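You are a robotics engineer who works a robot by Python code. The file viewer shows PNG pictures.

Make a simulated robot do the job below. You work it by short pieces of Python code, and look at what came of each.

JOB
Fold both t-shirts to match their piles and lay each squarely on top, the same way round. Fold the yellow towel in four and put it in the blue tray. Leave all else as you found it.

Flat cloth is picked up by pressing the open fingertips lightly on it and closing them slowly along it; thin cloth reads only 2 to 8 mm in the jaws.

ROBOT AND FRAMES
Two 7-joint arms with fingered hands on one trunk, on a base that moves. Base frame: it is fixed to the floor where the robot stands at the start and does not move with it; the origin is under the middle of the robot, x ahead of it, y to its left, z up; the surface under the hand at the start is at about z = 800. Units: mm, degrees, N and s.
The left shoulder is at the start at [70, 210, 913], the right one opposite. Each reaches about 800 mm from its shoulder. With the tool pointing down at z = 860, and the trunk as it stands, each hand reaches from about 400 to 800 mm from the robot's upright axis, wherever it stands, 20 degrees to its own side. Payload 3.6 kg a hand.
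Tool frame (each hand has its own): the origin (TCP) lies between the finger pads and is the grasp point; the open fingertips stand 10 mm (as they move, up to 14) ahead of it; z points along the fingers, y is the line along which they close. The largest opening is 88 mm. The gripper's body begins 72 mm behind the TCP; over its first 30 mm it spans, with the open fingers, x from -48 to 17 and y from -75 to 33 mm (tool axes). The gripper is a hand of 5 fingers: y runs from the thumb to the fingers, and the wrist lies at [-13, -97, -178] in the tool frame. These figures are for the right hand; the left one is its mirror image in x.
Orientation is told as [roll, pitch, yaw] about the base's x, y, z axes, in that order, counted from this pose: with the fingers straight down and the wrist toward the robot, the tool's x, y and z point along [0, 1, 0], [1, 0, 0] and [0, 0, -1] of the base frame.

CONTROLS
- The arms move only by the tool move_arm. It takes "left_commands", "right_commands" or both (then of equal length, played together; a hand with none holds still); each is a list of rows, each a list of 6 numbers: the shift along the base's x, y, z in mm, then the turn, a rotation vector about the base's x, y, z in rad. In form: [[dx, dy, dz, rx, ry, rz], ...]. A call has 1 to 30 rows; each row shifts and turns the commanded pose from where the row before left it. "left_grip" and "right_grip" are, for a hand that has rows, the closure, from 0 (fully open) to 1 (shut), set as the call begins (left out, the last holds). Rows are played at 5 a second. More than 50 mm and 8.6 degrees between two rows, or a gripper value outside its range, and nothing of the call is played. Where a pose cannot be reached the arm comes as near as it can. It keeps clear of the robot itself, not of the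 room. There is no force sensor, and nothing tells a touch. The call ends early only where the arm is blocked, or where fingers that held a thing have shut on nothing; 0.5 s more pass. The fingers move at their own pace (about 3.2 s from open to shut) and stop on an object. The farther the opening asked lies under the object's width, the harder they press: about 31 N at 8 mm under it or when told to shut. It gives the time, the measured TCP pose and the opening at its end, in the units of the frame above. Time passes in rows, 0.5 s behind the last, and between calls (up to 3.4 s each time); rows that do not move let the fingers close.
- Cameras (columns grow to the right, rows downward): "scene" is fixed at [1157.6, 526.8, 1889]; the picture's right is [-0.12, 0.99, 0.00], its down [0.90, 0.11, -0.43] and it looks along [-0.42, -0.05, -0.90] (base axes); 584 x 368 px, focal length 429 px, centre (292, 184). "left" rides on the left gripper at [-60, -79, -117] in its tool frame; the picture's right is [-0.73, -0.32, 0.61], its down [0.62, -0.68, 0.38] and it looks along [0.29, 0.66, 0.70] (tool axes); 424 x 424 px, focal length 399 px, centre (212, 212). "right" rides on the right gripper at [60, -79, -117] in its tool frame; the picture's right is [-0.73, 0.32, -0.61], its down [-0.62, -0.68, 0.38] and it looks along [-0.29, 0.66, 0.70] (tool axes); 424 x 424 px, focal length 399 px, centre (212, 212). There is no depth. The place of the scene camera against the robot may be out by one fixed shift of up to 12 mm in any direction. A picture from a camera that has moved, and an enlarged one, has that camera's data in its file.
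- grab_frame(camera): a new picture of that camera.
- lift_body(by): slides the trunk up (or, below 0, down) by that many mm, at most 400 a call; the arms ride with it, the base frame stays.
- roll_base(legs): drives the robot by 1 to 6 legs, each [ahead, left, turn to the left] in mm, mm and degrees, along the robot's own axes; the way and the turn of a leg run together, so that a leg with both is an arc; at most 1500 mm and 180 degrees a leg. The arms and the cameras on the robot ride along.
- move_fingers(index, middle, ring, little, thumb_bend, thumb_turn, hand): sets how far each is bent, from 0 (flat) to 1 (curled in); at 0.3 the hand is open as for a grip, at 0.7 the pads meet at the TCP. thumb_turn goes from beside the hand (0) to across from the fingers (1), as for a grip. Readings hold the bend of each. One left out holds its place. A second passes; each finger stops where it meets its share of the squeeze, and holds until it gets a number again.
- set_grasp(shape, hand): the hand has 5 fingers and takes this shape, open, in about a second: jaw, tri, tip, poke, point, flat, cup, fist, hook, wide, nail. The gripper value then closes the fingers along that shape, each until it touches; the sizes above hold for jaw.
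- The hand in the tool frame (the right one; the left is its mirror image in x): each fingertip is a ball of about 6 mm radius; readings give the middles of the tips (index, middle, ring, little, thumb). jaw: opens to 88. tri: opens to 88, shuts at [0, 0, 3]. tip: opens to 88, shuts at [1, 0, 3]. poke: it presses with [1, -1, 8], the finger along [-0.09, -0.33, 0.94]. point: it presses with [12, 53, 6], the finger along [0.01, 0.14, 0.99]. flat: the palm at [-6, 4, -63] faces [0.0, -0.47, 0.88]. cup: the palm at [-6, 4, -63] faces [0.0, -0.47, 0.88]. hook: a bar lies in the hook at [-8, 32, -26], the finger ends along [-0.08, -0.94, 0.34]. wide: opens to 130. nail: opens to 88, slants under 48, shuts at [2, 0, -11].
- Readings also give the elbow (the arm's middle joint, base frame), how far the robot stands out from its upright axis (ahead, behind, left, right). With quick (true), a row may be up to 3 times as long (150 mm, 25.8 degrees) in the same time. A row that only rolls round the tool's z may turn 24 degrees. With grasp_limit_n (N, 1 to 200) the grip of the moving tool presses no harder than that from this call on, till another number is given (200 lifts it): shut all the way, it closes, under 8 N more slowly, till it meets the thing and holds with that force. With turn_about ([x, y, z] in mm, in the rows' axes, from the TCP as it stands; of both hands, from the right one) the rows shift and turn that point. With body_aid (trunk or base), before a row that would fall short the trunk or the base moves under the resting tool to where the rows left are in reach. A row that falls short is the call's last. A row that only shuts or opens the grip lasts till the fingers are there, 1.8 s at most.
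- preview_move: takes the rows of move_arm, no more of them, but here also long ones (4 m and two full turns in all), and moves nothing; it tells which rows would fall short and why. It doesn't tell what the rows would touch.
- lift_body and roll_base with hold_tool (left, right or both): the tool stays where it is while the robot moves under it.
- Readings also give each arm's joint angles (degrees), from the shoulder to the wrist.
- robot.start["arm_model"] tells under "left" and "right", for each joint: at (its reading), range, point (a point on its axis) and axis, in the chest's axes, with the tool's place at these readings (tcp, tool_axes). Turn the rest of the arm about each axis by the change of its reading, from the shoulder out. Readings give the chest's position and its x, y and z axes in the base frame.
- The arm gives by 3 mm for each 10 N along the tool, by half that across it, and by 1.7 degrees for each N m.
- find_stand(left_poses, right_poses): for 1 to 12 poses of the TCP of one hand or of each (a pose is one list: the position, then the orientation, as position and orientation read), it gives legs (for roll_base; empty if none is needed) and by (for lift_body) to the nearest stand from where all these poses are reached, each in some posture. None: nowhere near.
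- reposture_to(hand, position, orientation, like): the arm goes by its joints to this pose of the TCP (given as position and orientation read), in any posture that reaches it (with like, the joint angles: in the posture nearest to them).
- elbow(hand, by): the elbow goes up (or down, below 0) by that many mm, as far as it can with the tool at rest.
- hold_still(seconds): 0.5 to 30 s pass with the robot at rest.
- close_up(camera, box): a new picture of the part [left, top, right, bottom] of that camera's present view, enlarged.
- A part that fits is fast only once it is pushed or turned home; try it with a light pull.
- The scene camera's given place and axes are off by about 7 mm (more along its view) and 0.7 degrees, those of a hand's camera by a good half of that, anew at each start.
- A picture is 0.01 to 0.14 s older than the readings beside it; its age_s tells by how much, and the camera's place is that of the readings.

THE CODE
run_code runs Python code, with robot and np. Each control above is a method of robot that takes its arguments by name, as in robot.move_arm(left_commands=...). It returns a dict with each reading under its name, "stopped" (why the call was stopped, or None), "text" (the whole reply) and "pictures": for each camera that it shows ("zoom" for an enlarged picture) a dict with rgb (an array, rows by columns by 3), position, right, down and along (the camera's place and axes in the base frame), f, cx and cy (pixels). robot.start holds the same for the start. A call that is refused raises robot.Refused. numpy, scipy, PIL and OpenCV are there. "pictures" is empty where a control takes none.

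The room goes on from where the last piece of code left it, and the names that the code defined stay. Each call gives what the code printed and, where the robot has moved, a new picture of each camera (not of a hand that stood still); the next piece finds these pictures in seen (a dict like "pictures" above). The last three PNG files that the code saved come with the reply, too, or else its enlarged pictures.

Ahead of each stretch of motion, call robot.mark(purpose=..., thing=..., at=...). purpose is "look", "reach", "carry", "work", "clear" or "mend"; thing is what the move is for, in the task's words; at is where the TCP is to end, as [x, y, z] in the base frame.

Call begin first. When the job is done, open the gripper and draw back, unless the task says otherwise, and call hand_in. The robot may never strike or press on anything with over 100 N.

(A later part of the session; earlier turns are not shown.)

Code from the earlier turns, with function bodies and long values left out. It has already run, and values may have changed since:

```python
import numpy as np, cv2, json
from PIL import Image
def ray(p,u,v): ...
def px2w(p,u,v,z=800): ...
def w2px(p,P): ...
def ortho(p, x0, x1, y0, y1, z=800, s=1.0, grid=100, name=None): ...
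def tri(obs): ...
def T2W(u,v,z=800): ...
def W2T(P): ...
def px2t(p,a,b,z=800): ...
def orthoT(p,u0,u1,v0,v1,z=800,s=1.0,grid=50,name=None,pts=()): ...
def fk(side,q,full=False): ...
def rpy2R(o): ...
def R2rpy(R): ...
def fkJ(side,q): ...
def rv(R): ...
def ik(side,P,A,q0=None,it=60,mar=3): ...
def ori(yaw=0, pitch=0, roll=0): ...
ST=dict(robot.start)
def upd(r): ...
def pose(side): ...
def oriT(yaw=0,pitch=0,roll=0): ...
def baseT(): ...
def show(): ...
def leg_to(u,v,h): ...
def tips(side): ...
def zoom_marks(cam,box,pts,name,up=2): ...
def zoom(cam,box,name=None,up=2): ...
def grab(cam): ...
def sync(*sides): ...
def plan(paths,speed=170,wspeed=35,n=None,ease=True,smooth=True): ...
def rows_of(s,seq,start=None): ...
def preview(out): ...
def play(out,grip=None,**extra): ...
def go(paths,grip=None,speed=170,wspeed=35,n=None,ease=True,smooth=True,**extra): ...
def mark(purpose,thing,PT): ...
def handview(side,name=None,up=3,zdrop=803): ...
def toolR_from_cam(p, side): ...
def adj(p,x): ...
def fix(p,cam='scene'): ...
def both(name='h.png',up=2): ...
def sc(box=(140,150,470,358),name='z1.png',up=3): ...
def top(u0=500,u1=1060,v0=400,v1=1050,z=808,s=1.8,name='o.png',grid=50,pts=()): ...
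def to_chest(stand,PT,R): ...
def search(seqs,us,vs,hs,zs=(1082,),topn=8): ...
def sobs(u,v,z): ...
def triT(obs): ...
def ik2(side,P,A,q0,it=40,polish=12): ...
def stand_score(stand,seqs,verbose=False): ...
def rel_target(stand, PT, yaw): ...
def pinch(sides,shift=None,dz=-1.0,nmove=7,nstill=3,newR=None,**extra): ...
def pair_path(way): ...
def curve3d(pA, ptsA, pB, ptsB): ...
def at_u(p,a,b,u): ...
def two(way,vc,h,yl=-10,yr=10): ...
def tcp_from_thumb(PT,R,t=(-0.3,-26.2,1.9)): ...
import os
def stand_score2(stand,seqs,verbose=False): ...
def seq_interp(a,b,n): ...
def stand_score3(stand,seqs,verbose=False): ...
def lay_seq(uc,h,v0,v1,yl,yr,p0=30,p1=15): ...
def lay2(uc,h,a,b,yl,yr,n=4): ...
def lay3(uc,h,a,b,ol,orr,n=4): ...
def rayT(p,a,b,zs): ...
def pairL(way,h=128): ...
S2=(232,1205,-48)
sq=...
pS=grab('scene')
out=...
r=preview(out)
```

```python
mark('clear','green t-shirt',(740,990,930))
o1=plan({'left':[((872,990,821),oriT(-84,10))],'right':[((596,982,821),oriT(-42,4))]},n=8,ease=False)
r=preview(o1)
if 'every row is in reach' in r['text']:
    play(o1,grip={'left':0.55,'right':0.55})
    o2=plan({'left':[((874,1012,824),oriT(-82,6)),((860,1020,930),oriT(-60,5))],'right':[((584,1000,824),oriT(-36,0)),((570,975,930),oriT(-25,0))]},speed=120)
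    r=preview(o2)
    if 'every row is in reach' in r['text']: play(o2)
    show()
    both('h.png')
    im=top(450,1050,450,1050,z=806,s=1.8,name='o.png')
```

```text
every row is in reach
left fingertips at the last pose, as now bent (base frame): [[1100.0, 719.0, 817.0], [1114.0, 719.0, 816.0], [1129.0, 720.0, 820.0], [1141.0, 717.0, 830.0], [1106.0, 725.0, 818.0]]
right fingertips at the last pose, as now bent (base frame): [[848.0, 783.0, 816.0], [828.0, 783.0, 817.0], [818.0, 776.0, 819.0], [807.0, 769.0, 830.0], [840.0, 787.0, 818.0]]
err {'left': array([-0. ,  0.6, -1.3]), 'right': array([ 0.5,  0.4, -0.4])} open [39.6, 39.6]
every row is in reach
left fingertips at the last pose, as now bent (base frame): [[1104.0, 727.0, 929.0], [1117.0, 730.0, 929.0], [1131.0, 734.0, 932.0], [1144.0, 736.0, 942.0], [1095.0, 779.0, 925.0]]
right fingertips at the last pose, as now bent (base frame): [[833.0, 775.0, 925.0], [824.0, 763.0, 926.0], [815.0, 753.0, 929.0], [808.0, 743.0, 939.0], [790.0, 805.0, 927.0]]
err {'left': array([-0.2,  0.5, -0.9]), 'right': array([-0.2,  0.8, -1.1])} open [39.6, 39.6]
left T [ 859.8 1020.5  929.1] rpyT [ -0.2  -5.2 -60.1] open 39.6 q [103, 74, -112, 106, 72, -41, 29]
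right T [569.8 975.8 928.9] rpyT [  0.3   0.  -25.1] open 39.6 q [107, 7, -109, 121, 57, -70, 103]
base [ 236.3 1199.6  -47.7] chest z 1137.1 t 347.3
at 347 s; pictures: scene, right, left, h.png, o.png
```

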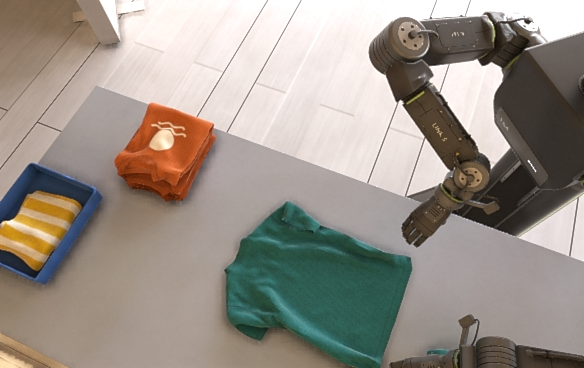

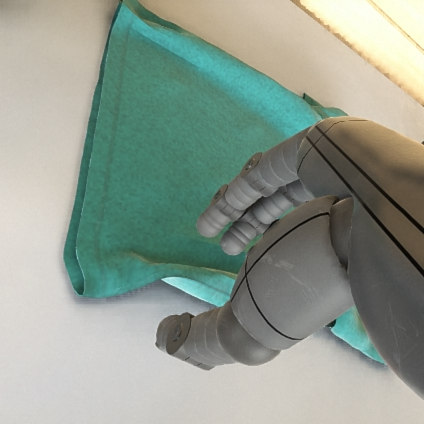

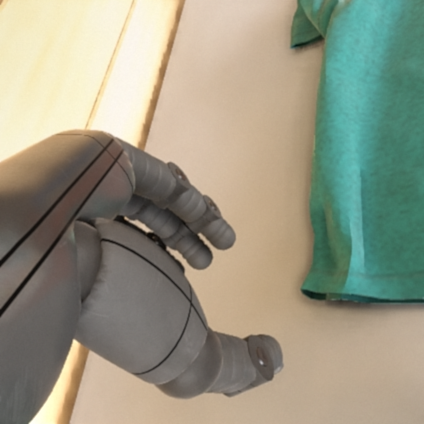

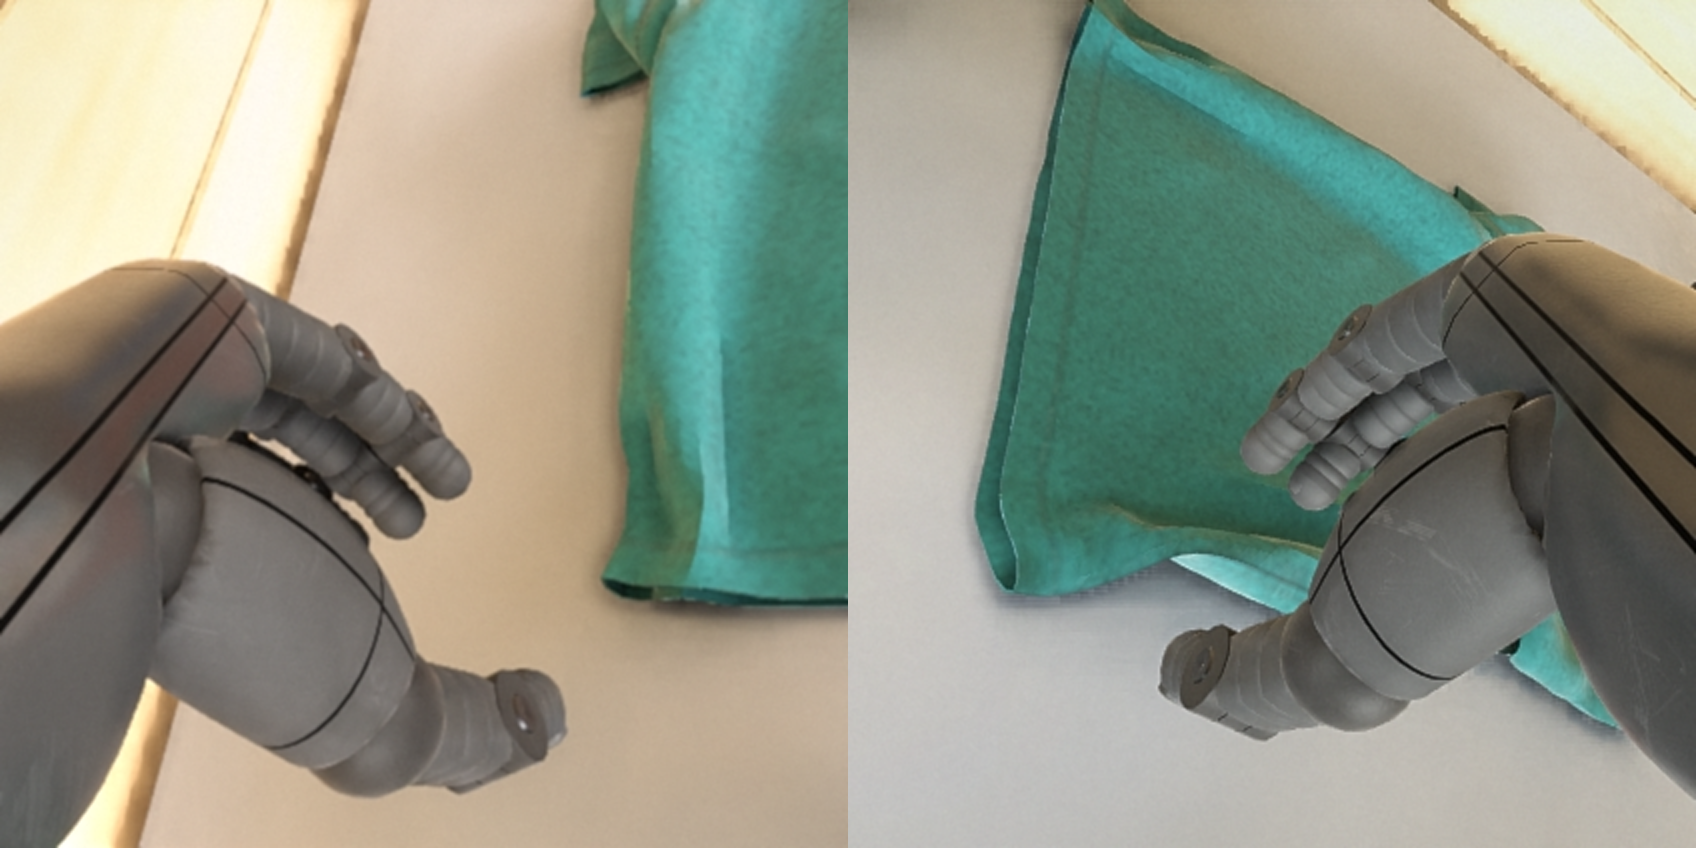

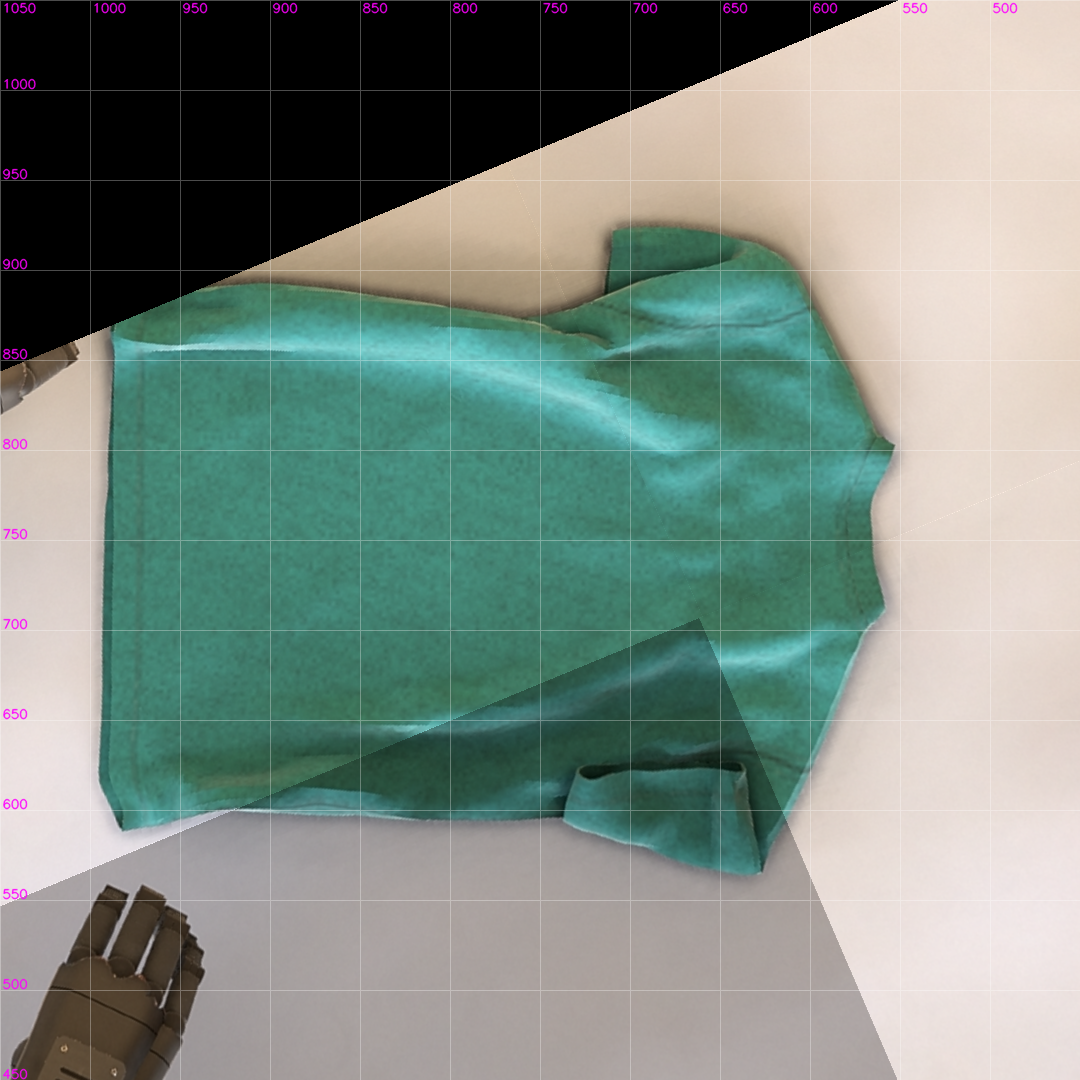

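```python
S3=(110,815,0)
mark('reach','green t-shirt',(605,820,820))
pl,yl=rel_target(S3,(575,975,885),0); pr_,yr=rel_target(S3,(590,650,895),0)
out=plan({'left':[((pl[0],pl[1],900),oriT(yl,5))],'right':[((pr_[0],pr_[1],900),oriT(yr,0))]},speed=170); r=preview(out)
if 'every row is in reach' in r['text']:
    play(out)
    upd(robot.roll_base(legs=[leg_to(*S3)])); sync(); show()
    both('h.png')
    im=top(500,1000,520,1050,z=806,s=2,name='o.png')
```

```text
every row is in reach
left fingertips at the last pose, as now bent (base frame): [[909.0, 725.0, 898.0], [921.0, 731.0, 898.0], [933.0, 738.0, 901.0], [946.0, 742.0, 912.0], [889.0, 774.0, 895.0]]
right fingertips at the last pose, as now bent (base frame): [[634.0, 570.0, 895.0], [621.0, 562.0, 896.0], [610.0, 557.0, 899.0], [599.0, 550.0, 909.0], [606.0, 614.0, 897.0]]
err {'left': array([ 0.1,  0.5, -0.6]), 'right': array([ 0.9,  0.3, -0.6])} open [39.6, 39.6]
left T [576.6 976.  898.8] rpyT [ 0.  -5.2 -1. ] open 39.6 q [94, 55, -110, 134, 36, -73, 92]
right T [587.6 651.3 898.7] rpyT [ 0.1 -0.1 -0.8] open 39.6 q [110, 49, -125, 127, 47, -62, 93]
base [108.3 825.   -1. ] chest z 1136.6 t 353.7
at 354 s; pictures: scene, right, left, h.png, o.png
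```

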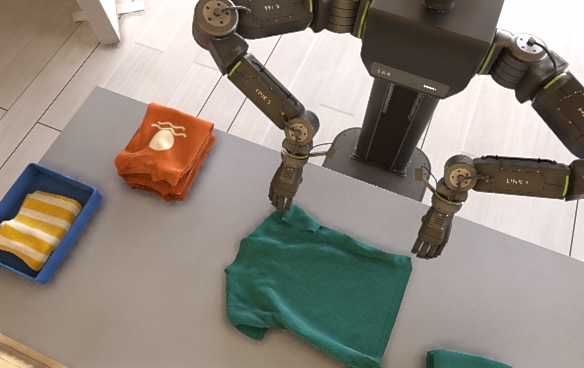

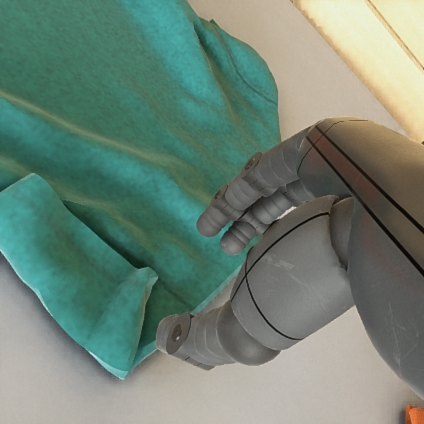

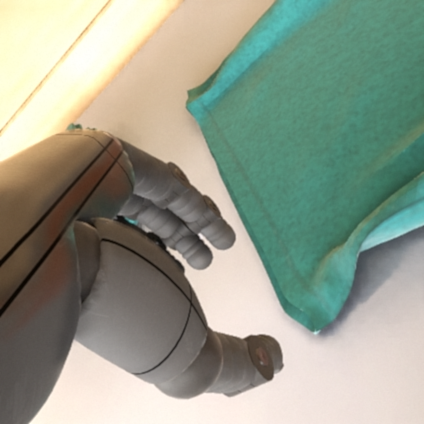

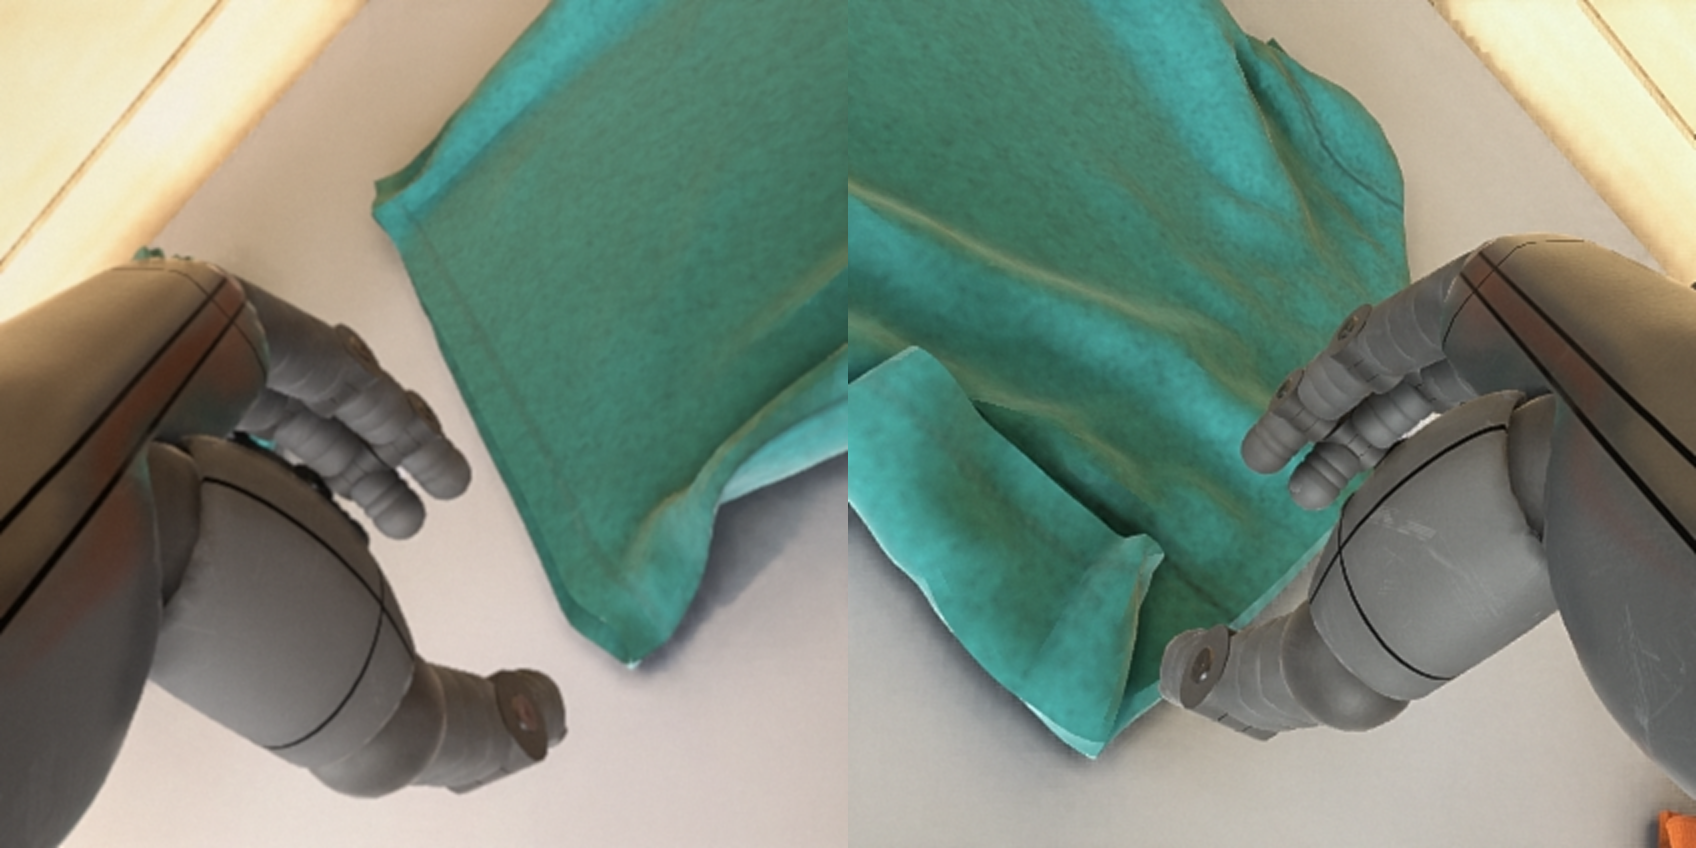

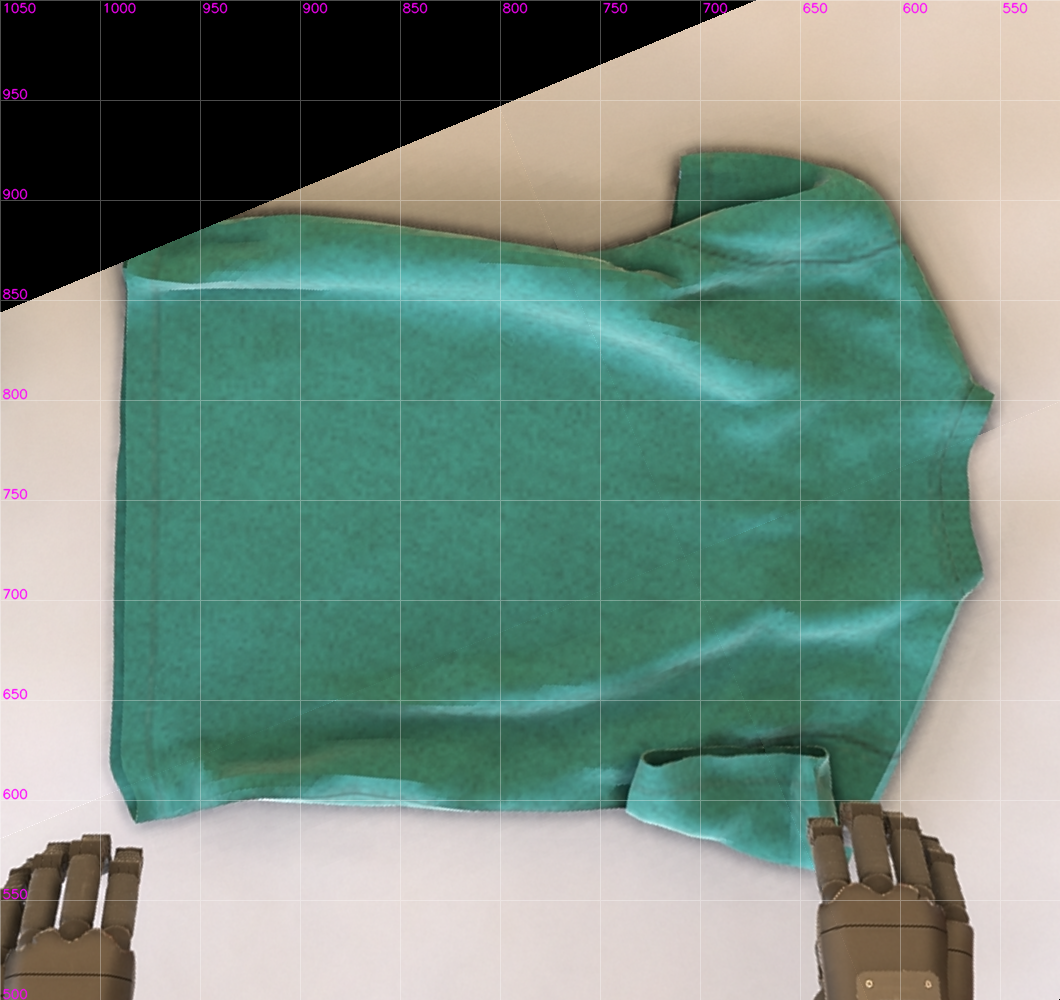

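```python
zLa=zoom('left',[260,190,420,350],'z1.png',2)
zRa=zoom('right',[0,160,220,380],'z2.png',2)
zsa=zoom('scene',[265,195,335,245],'za.png',2)
zsb=zoom('scene',[360,230,430,280],'zb.png',2)
A=np.array(Image.open('za.png')); B=np.array(Image.open('zb.png')); Image.fromarray(np.vstack([A,B])).save('z0.png')
Image.fromarray(np.hstack([np.array(Image.open('z1.png')),np.array(Image.open('z2.png'))])).save('h.png')
Image.open('z0.png').save('z0.png')
```

```text
at 354 s; pictures: zb.png, h.png, z0.png
```

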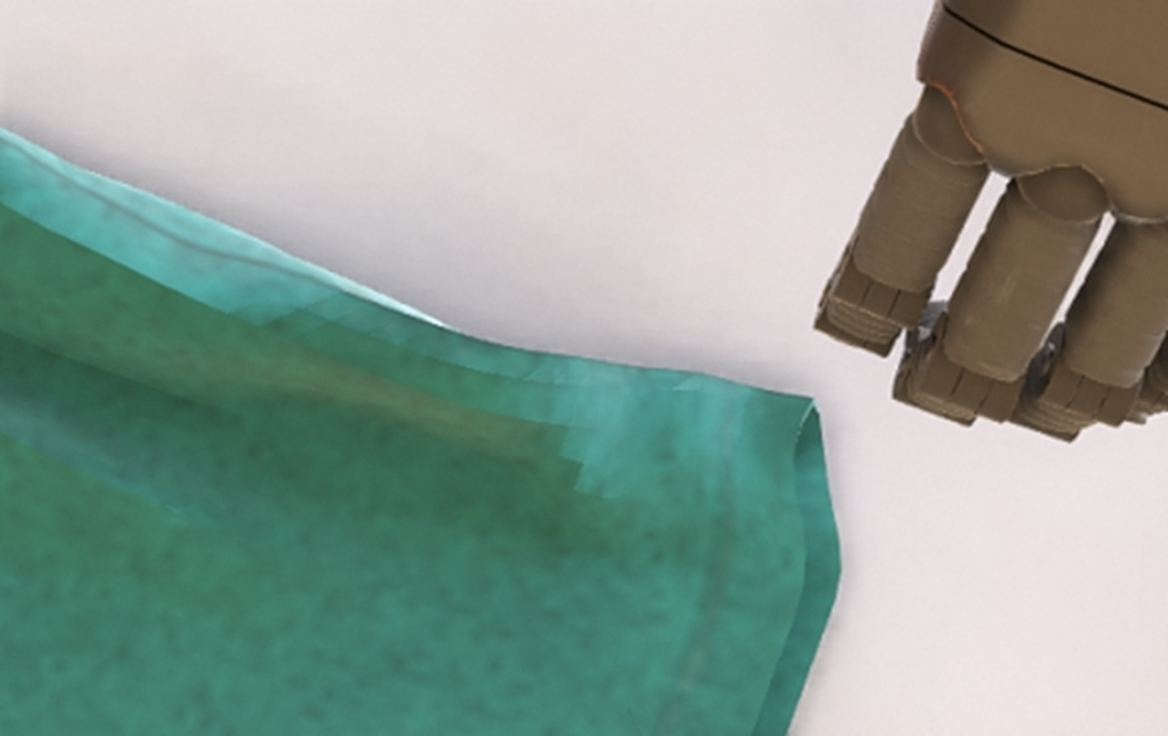

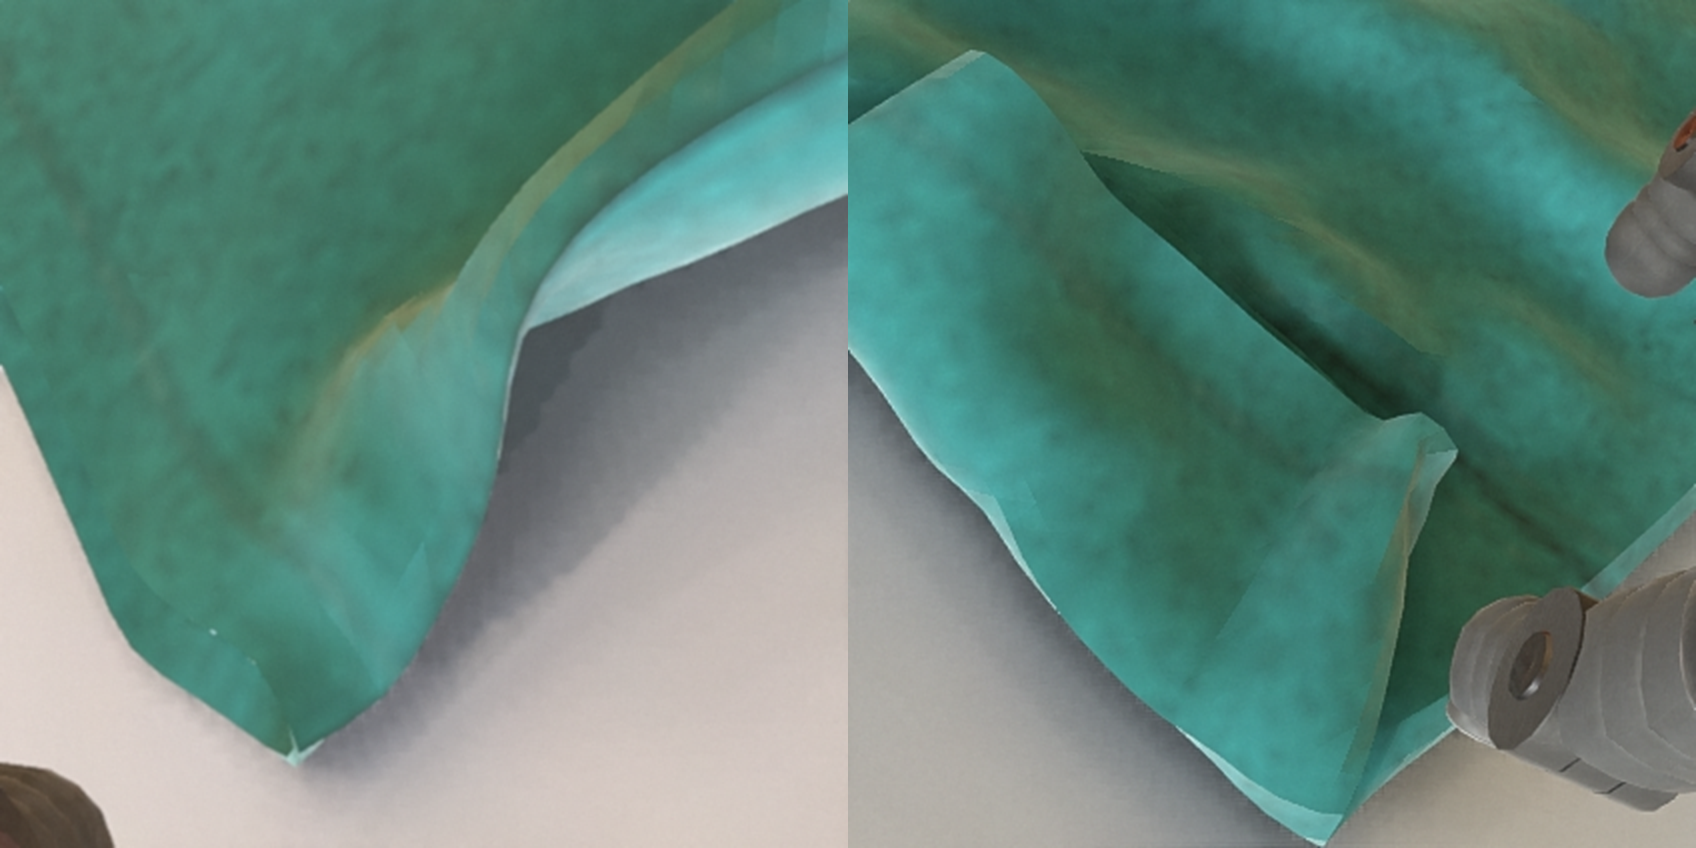

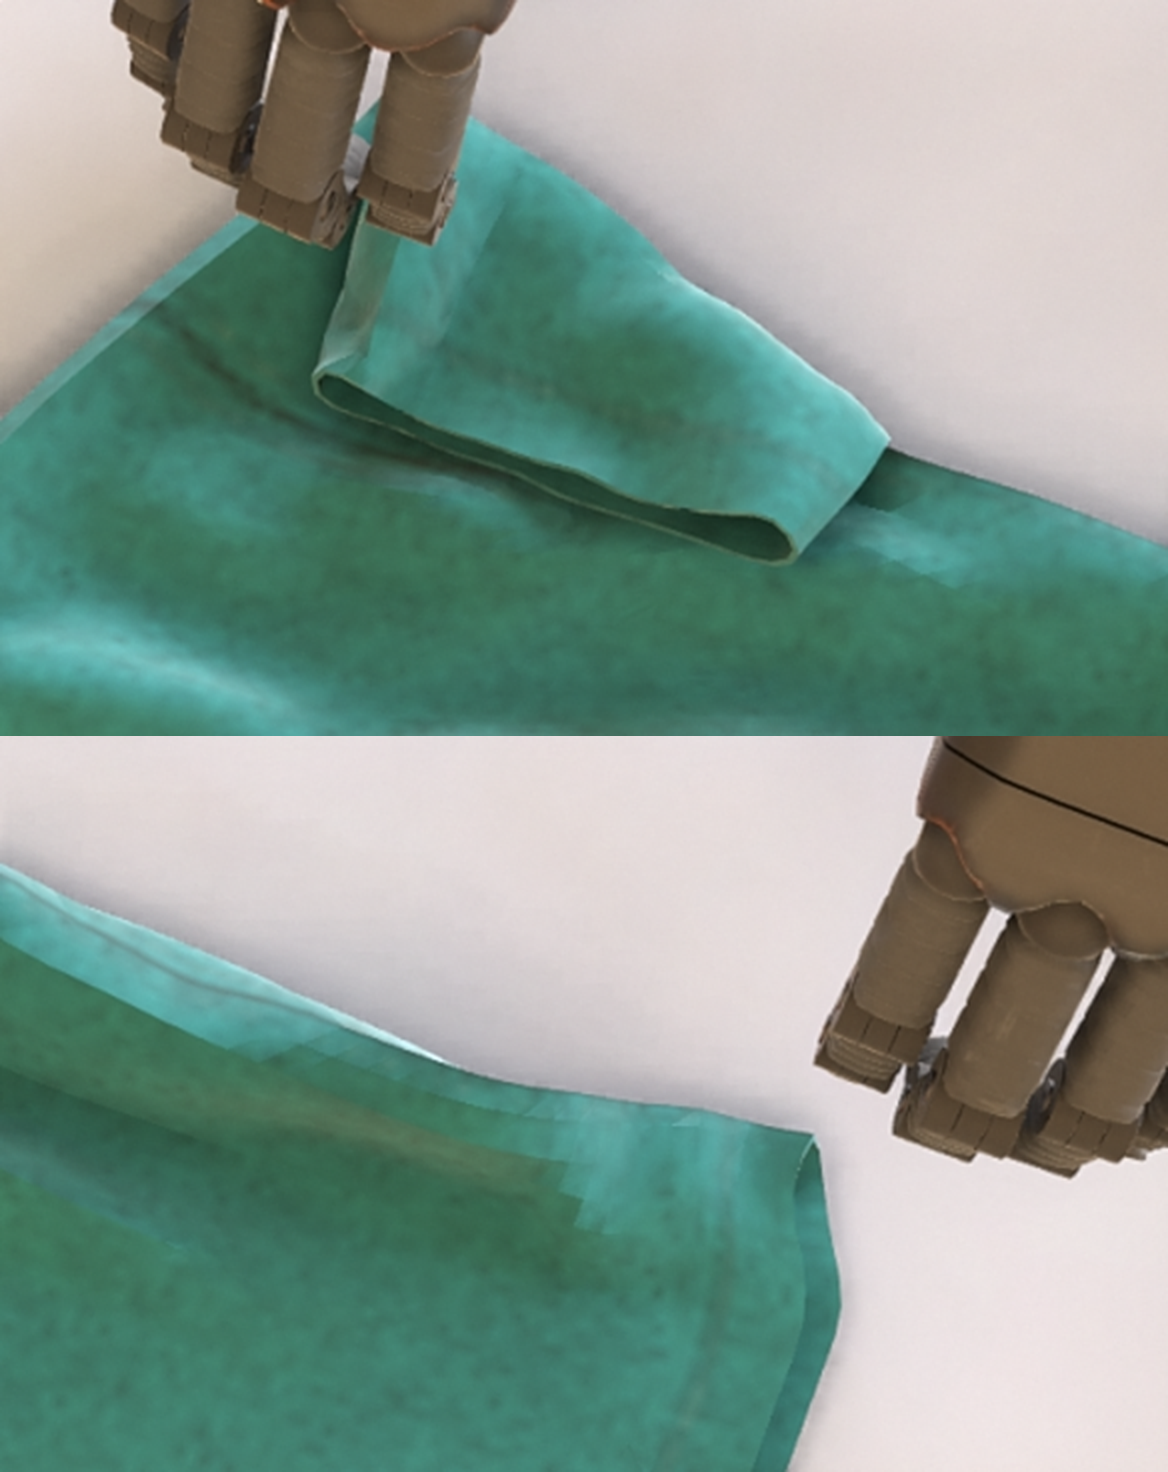

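```python
print('hem corner',triT([(zsb,812/2,399/2),(zLa,295/2,762/2)]), 'kink',triT([(zsb,841/2,568/2),(zLa,130/2,645/2)]),'seam T',triT([(zsb,447/2,326/2),(zLa,526/2,330/2)]))
curve3d(zLa,[(x/2,y/2) for x,y in [(360,712),(415,660),(465,565),(498,460),(520,345),(560,250),(640,180),(750,110)]],zsb,[(x/2,y/2) for x,y in [(812,399),(700,375),(600,358),(520,346),(447,326),(370,298),(290,266),(200,247),(120,205),(20,150)]])
print('cuff top',triT([(zsa,314/2,378/2),(zRa,(1457-848)/2,452/2)]),triT([(zsa,335/2,368/2),(zRa,(1420-848)/2,414/2)]),'cuff under',triT([(zsa,796/2,552/2),(zRa,(975-848)/2,50/2)]))
curve3d(zRa,[((x-848)/2,y/2) for x,y in [(1385,420),(1300,350),(1200,265),(1110,190),(1050,110)]],zsa,[(x/2,y/2) for x,y in [(335,368),(390,395),(450,432),(580,465),(640,503),(690,510),(770,515),(795,545)]])
curve3d(zRa,[((x-848)/2,y/2) for x,y in [(1435,500),(1405,580),(1390,660),(1365,770)]],zsa,[(x/2,y/2) for x,y in [(314,378),(330,320),(348,260),(360,200),(380,105)]])
pL=grab('left'); pRr=grab('right')
print('far hem corner',px2t(pL,377/2,183/2,812),px2t(pL,377/2,183/2,802))
print('body under cuff',triT([(zsa,150/2,312/2),(zRa,(1595-848)/2,578/2)]))
```

```text
hem corner (array([588.4, 982.2, 806.6]), array([0.4, 0.4])) kink (array([614. , 995.3, 801.5]), array([0.3, 0.3])) seam T (array([604.6, 926.7, 819.6]), array([8.9, 8.9]))
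(180.0, 356.0) [589.4 974.1 805.4] [0. 0.]
(207.5, 330.0) [590.7 966.4 805.2] [0.1 0.1]
(232.5, 282.5) [594.  955.9 809. ] [0.1 0.1]
(249.0, 230.0) [598.1 946.1 814.9] [0. 0.]
(260.0, 172.5) [602.8 936.9 822.2] [0.1 0.1]
(280.0, 125.0) [606.  927.9 826.4] [0.1 0.1]
(320.0, 90.0) [607.1 917.6 826.1] [0.1 0.1]
(375.0, 55.0) [606.8 906.1 824.8] [0.2 0.2]
cuff top (array([625.6, 637.1, 813.8]), array([0.4, 0.4])) (array([624.5, 643.6, 818.1]), array([2.7, 2.7])) cuff under (array([626.4, 729.5, 823. ]), array([1., 1.]))
(268.5, 210.0) [623.  649.4 813.1] [0. 0.]
(226.0, 175.0) [625.  666.3 812. ] [0. 0.]
(176.0, 132.5) [624.  686.4 816.6] [0. 0.]
(131.0, 95.0) [625.6 702.9 816.1] [0. 0.]
(101.0, 55.0) [625.  716.1 824.8] [0.1 0.1]
(293.5, 250.0) [617.1 636.  812.8] [0. 0.]
(278.5, 290.0) [603.9 634.1 811.5] [0. 0.]
(271.0, 330.0) [591.  631.8 814.6] [0. 0.]
(258.5, 385.0) [575.5 628.8 816. ] [0. 0.]
far hem corner [894.9 975.4 812. ] [915.1 978.1 802. ]
body under cuff (array([623.9, 603.9, 810. ]), array([0.3, 0.3]))
at 354 s; pictures: none, as the robot has not moved
```

```python
RL=oriT(-4,16); RR=oriT(0,0)
tL0=tcp_from_thumb((583,953,812),RL); tL1=tcp_from_thumb((588,953,806.8),RL); tL2=tcp_from_thumb((605,955,807),RL)
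print(np.round([tL0,tL1,tL2],1))
out=plan({'left':[(tL0,RL),(tL1,RL),(tL2,RL)],'right':[((610,642,850),RR),((613,642,835),RR),((614,642,816.3),RR)]},speed=70); print(len(out['left'])); r=preview(out)
if 'every row is in reach' in r['text']:
    play(out,grip={'right':0.62}); print(W2T(tips('left')).round(1)); print(W2T(tips('right')).round(1))
    a=zoom('left',[170,190,400,420],'z1.png',2); b_=zoom('right',[20,170,270,420],'z2.png',2)
    Image.fromarray(np.hstack([np.array(Image.open('z1.png')),np.array(Image.open('z2.png'))])).save('h.png')
    os.remove('z1.png'); os.remove('z2.png')
```

```text
[[607.6 951.6 821. ]
 [612.6 951.6 815.8]
 [629.6 953.6 816. ]]
10
every row is in reach
left fingertips at the last pose, as now bent (base frame): [[884.0, 738.0, 821.0], [889.0, 751.0, 821.0], [893.0, 764.0, 823.0], [896.0, 777.0, 834.0], [838.0, 760.0, 807.0]]
right fingertips at the last pose, as now bent (base frame): [[789.0, 453.0, 812.0], [786.0, 438.0, 813.0], [782.0, 426.0, 816.0], [780.0, 414.0, 826.0], [737.0, 462.0, 814.0]]
err {'left': array([-0.8, -0. ,  1.1]), 'right': array([-0.5,  0. , -0.2])} open [39.8, 35.2]
[[654.1 947.  820.8]
 [655.  960.3 821.5]
 [654.7 973.7 824.3]
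 [655.9 988.1 834.1]
 [604.  955.6 808. ]]
[[635.5 646.8 813.1]
 [635.9 633.2 812.6]
 [636.7 619.7 816.3]
 [638.1 606.4 825.4]
 [589.7 642.5 813.7]]
at 356 s; pictures: scene, right, left, h.png
```

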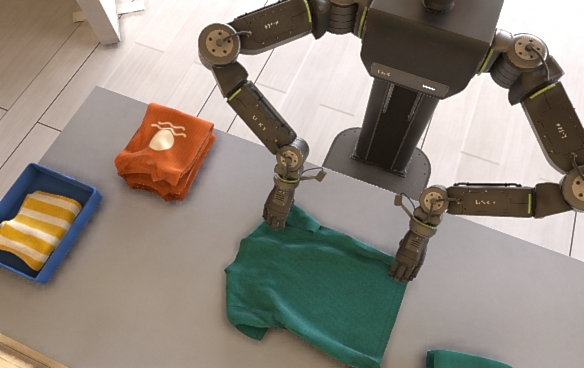

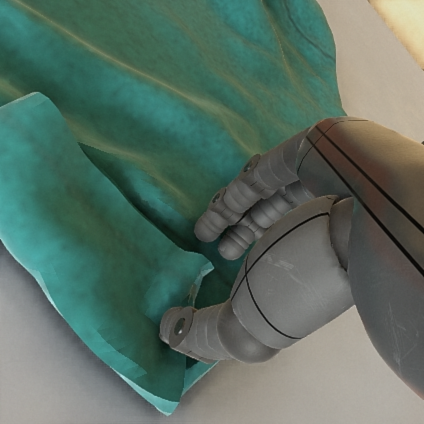

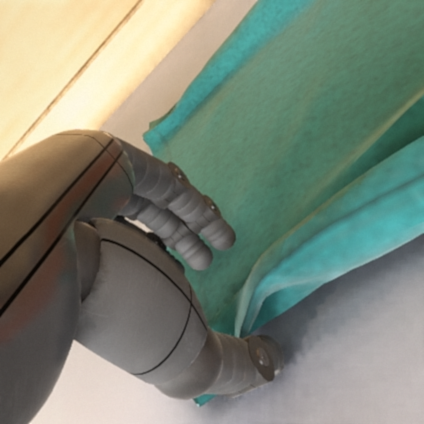

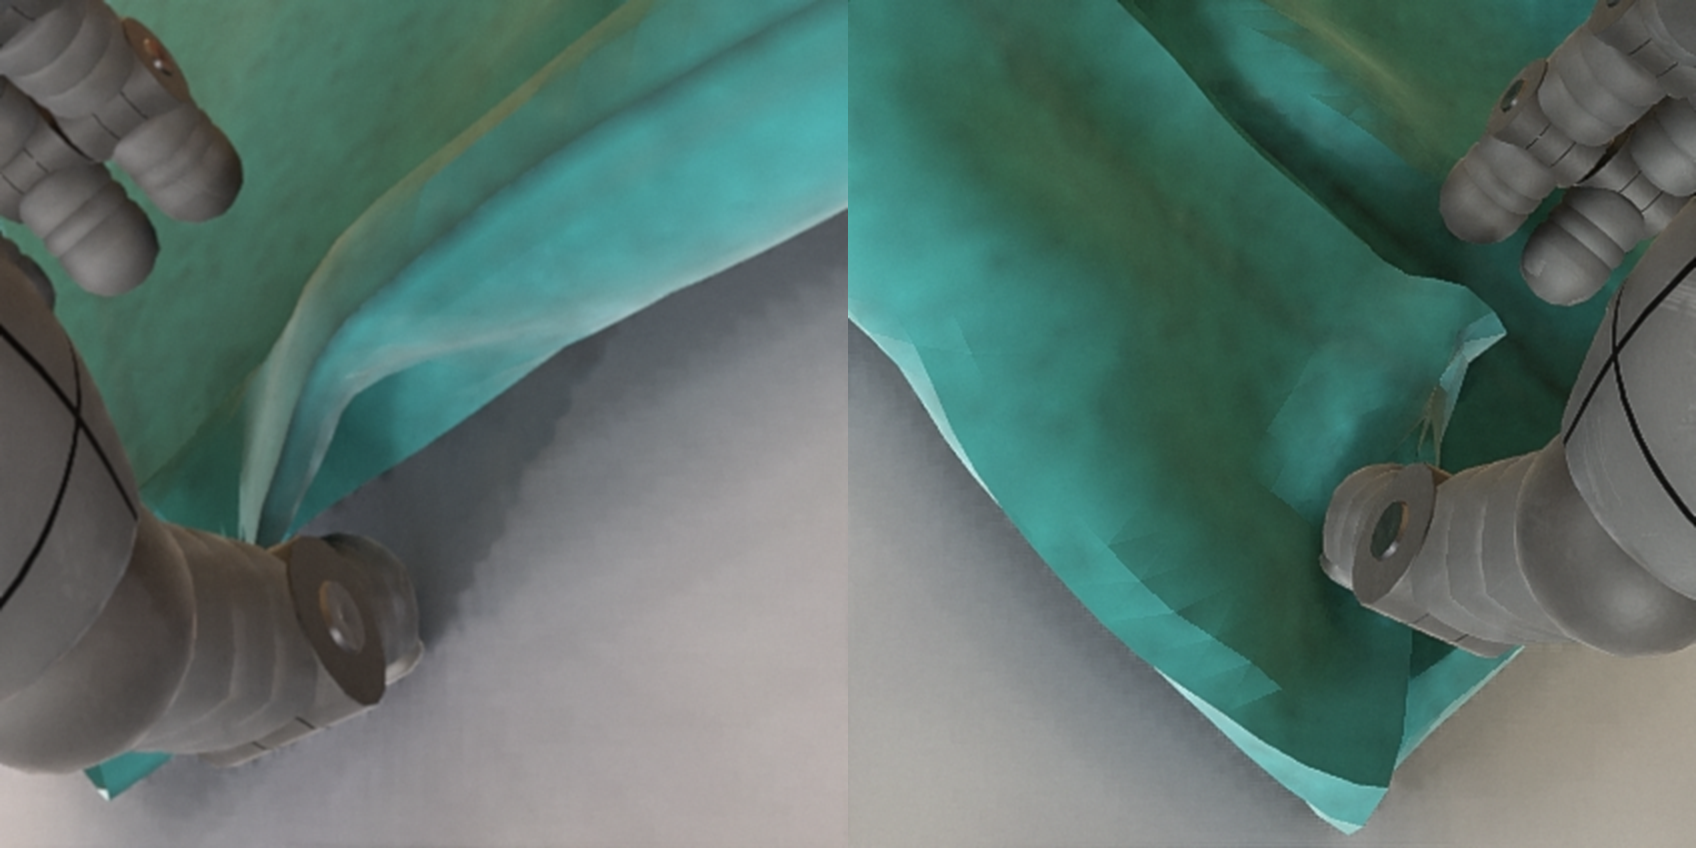

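```python
pinch(['left','right'],{'left':-11,'right':-13},dz={'left':0.5,'right':0},nmove=7,nstill=3,grasp_limit_n=22)
mark('work','green t-shirt',(735,810,828))
r=go({'left':[((626,955,838),oriT(-3,10)),((645,957,856),oriT(-2,2))],'right':[((612,648,855),RR),((655,660,900),oriT(0,-4))]},speed=90)
both('h.png')
im=top(500,1000,520,1050,z=806,s=1.7,name='o.png')
```

```text
err {'left': array([-0.5,  0.2, -0.3]), 'right': array([-0.2,  0. , -0.2])} open [0.0, 0.0]
err {'left': array([0.1, 0. , 0.1]), 'right': array([-0. ,  0.6, -0.3])} open [0.0, 0.0]
at 361 s; pictures: scene, right, left, h.png, o.png
```

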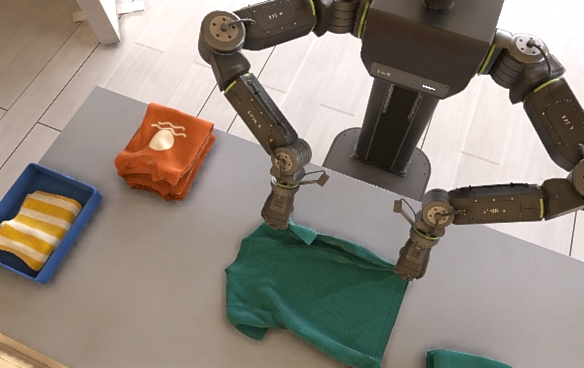

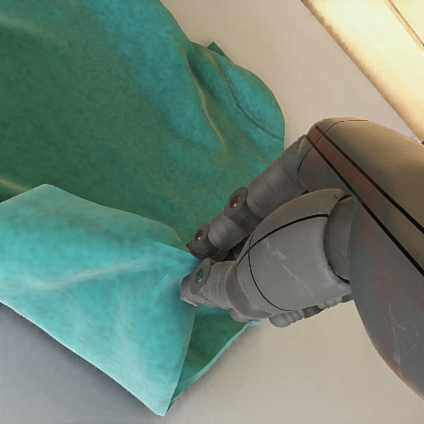

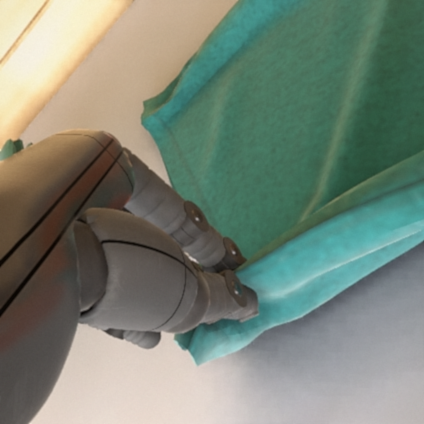

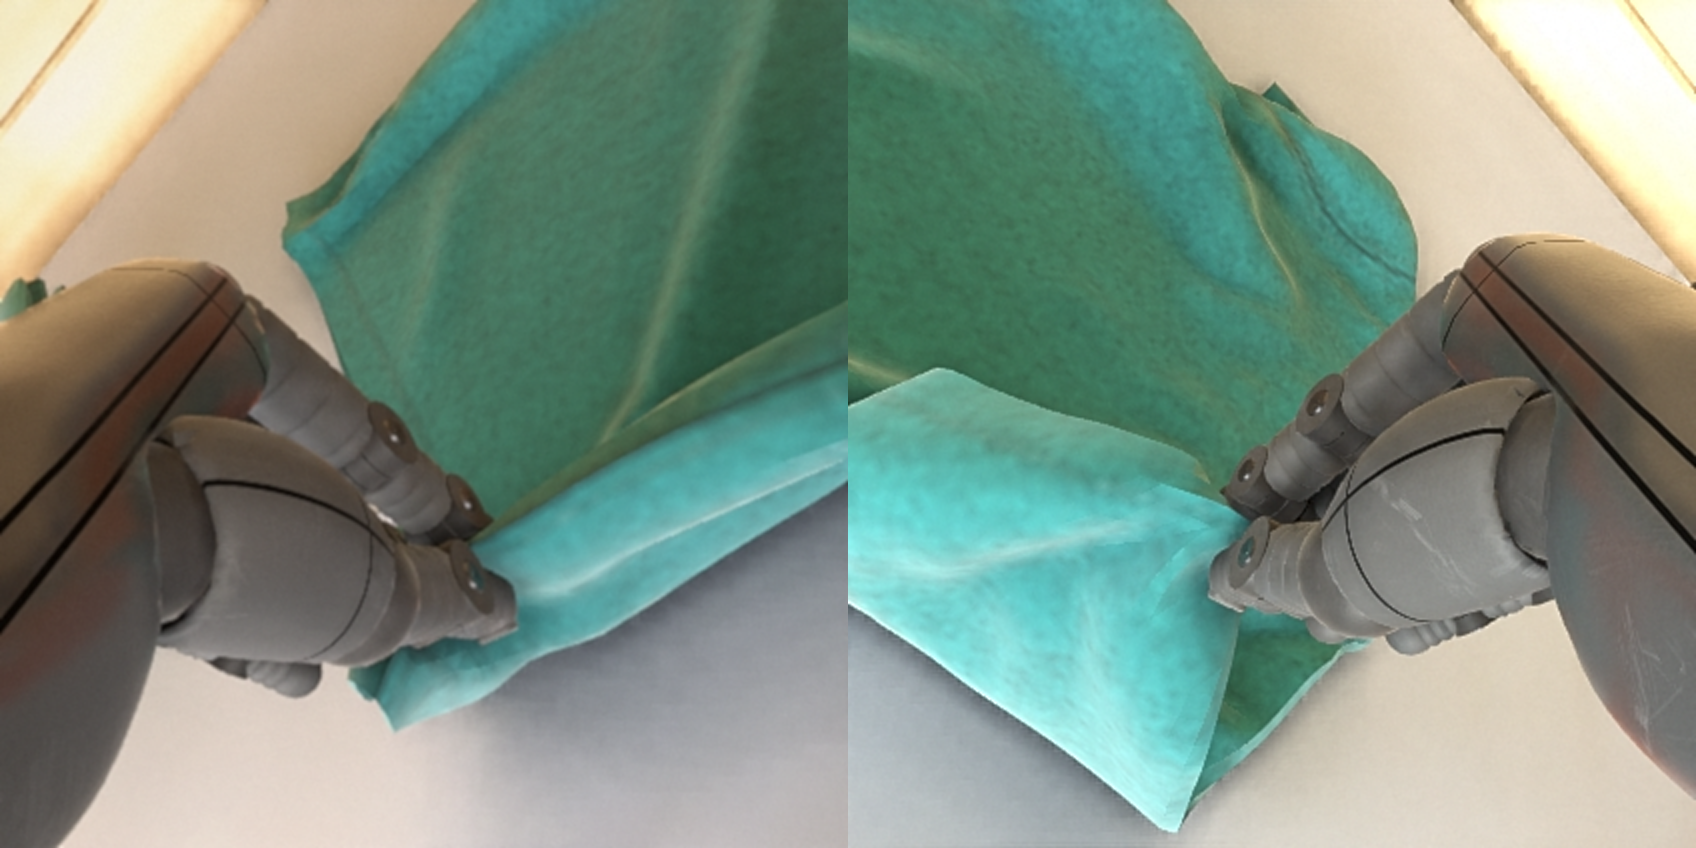

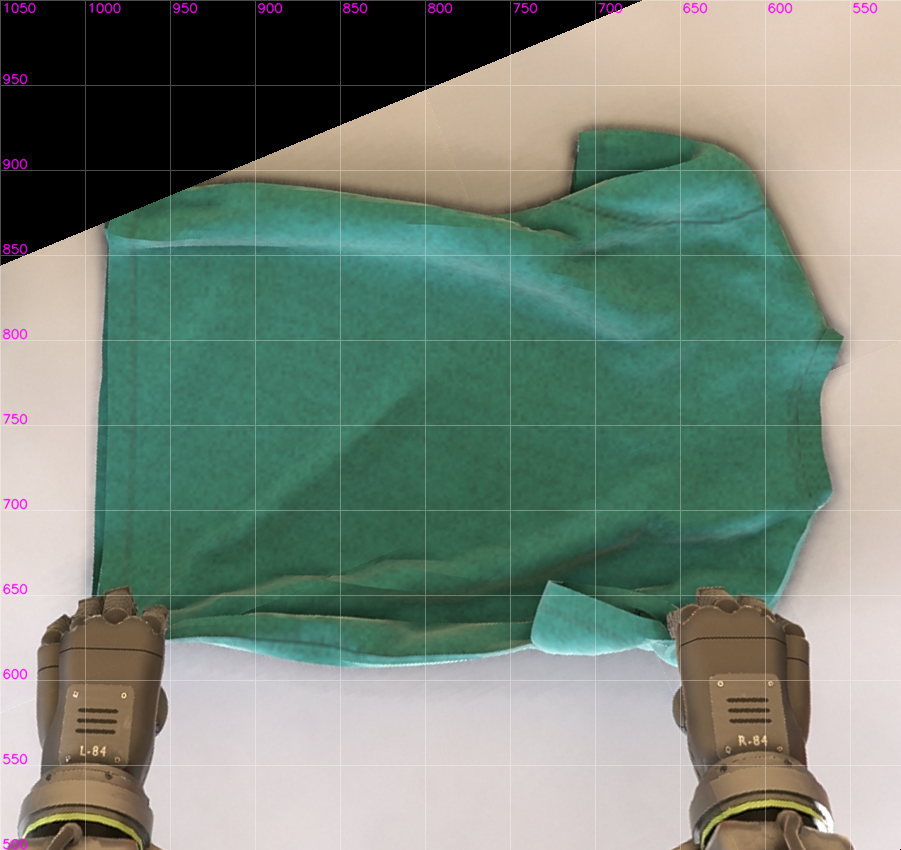

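```python
r=go({'left':[((664,958,850),oriT(-2,-3)),((680,958,832),oriT(-2,-8))],'right':[((715,667,892),oriT(0,-7)),((765,669,842),oriT(0,-10))]},speed=90)
both('h.png')
im=top(500,1000,520,1050,z=806,s=1.7,name='o.png')
pL=grab('left'); pRr=grab('right')
im2=orthoT([pL,pRr],560,860,520,1050,z=808,s=1.7,grid=25,name='o1.png')
```

```text
err {'left': array([0.2, 0.8, 0. ]), 'right': array([ 0.2,  0.8, -0.5])} open [0.0, 0.0]
at 364 s; pictures: scene, right, left, h.png, o.png, o1.png
```

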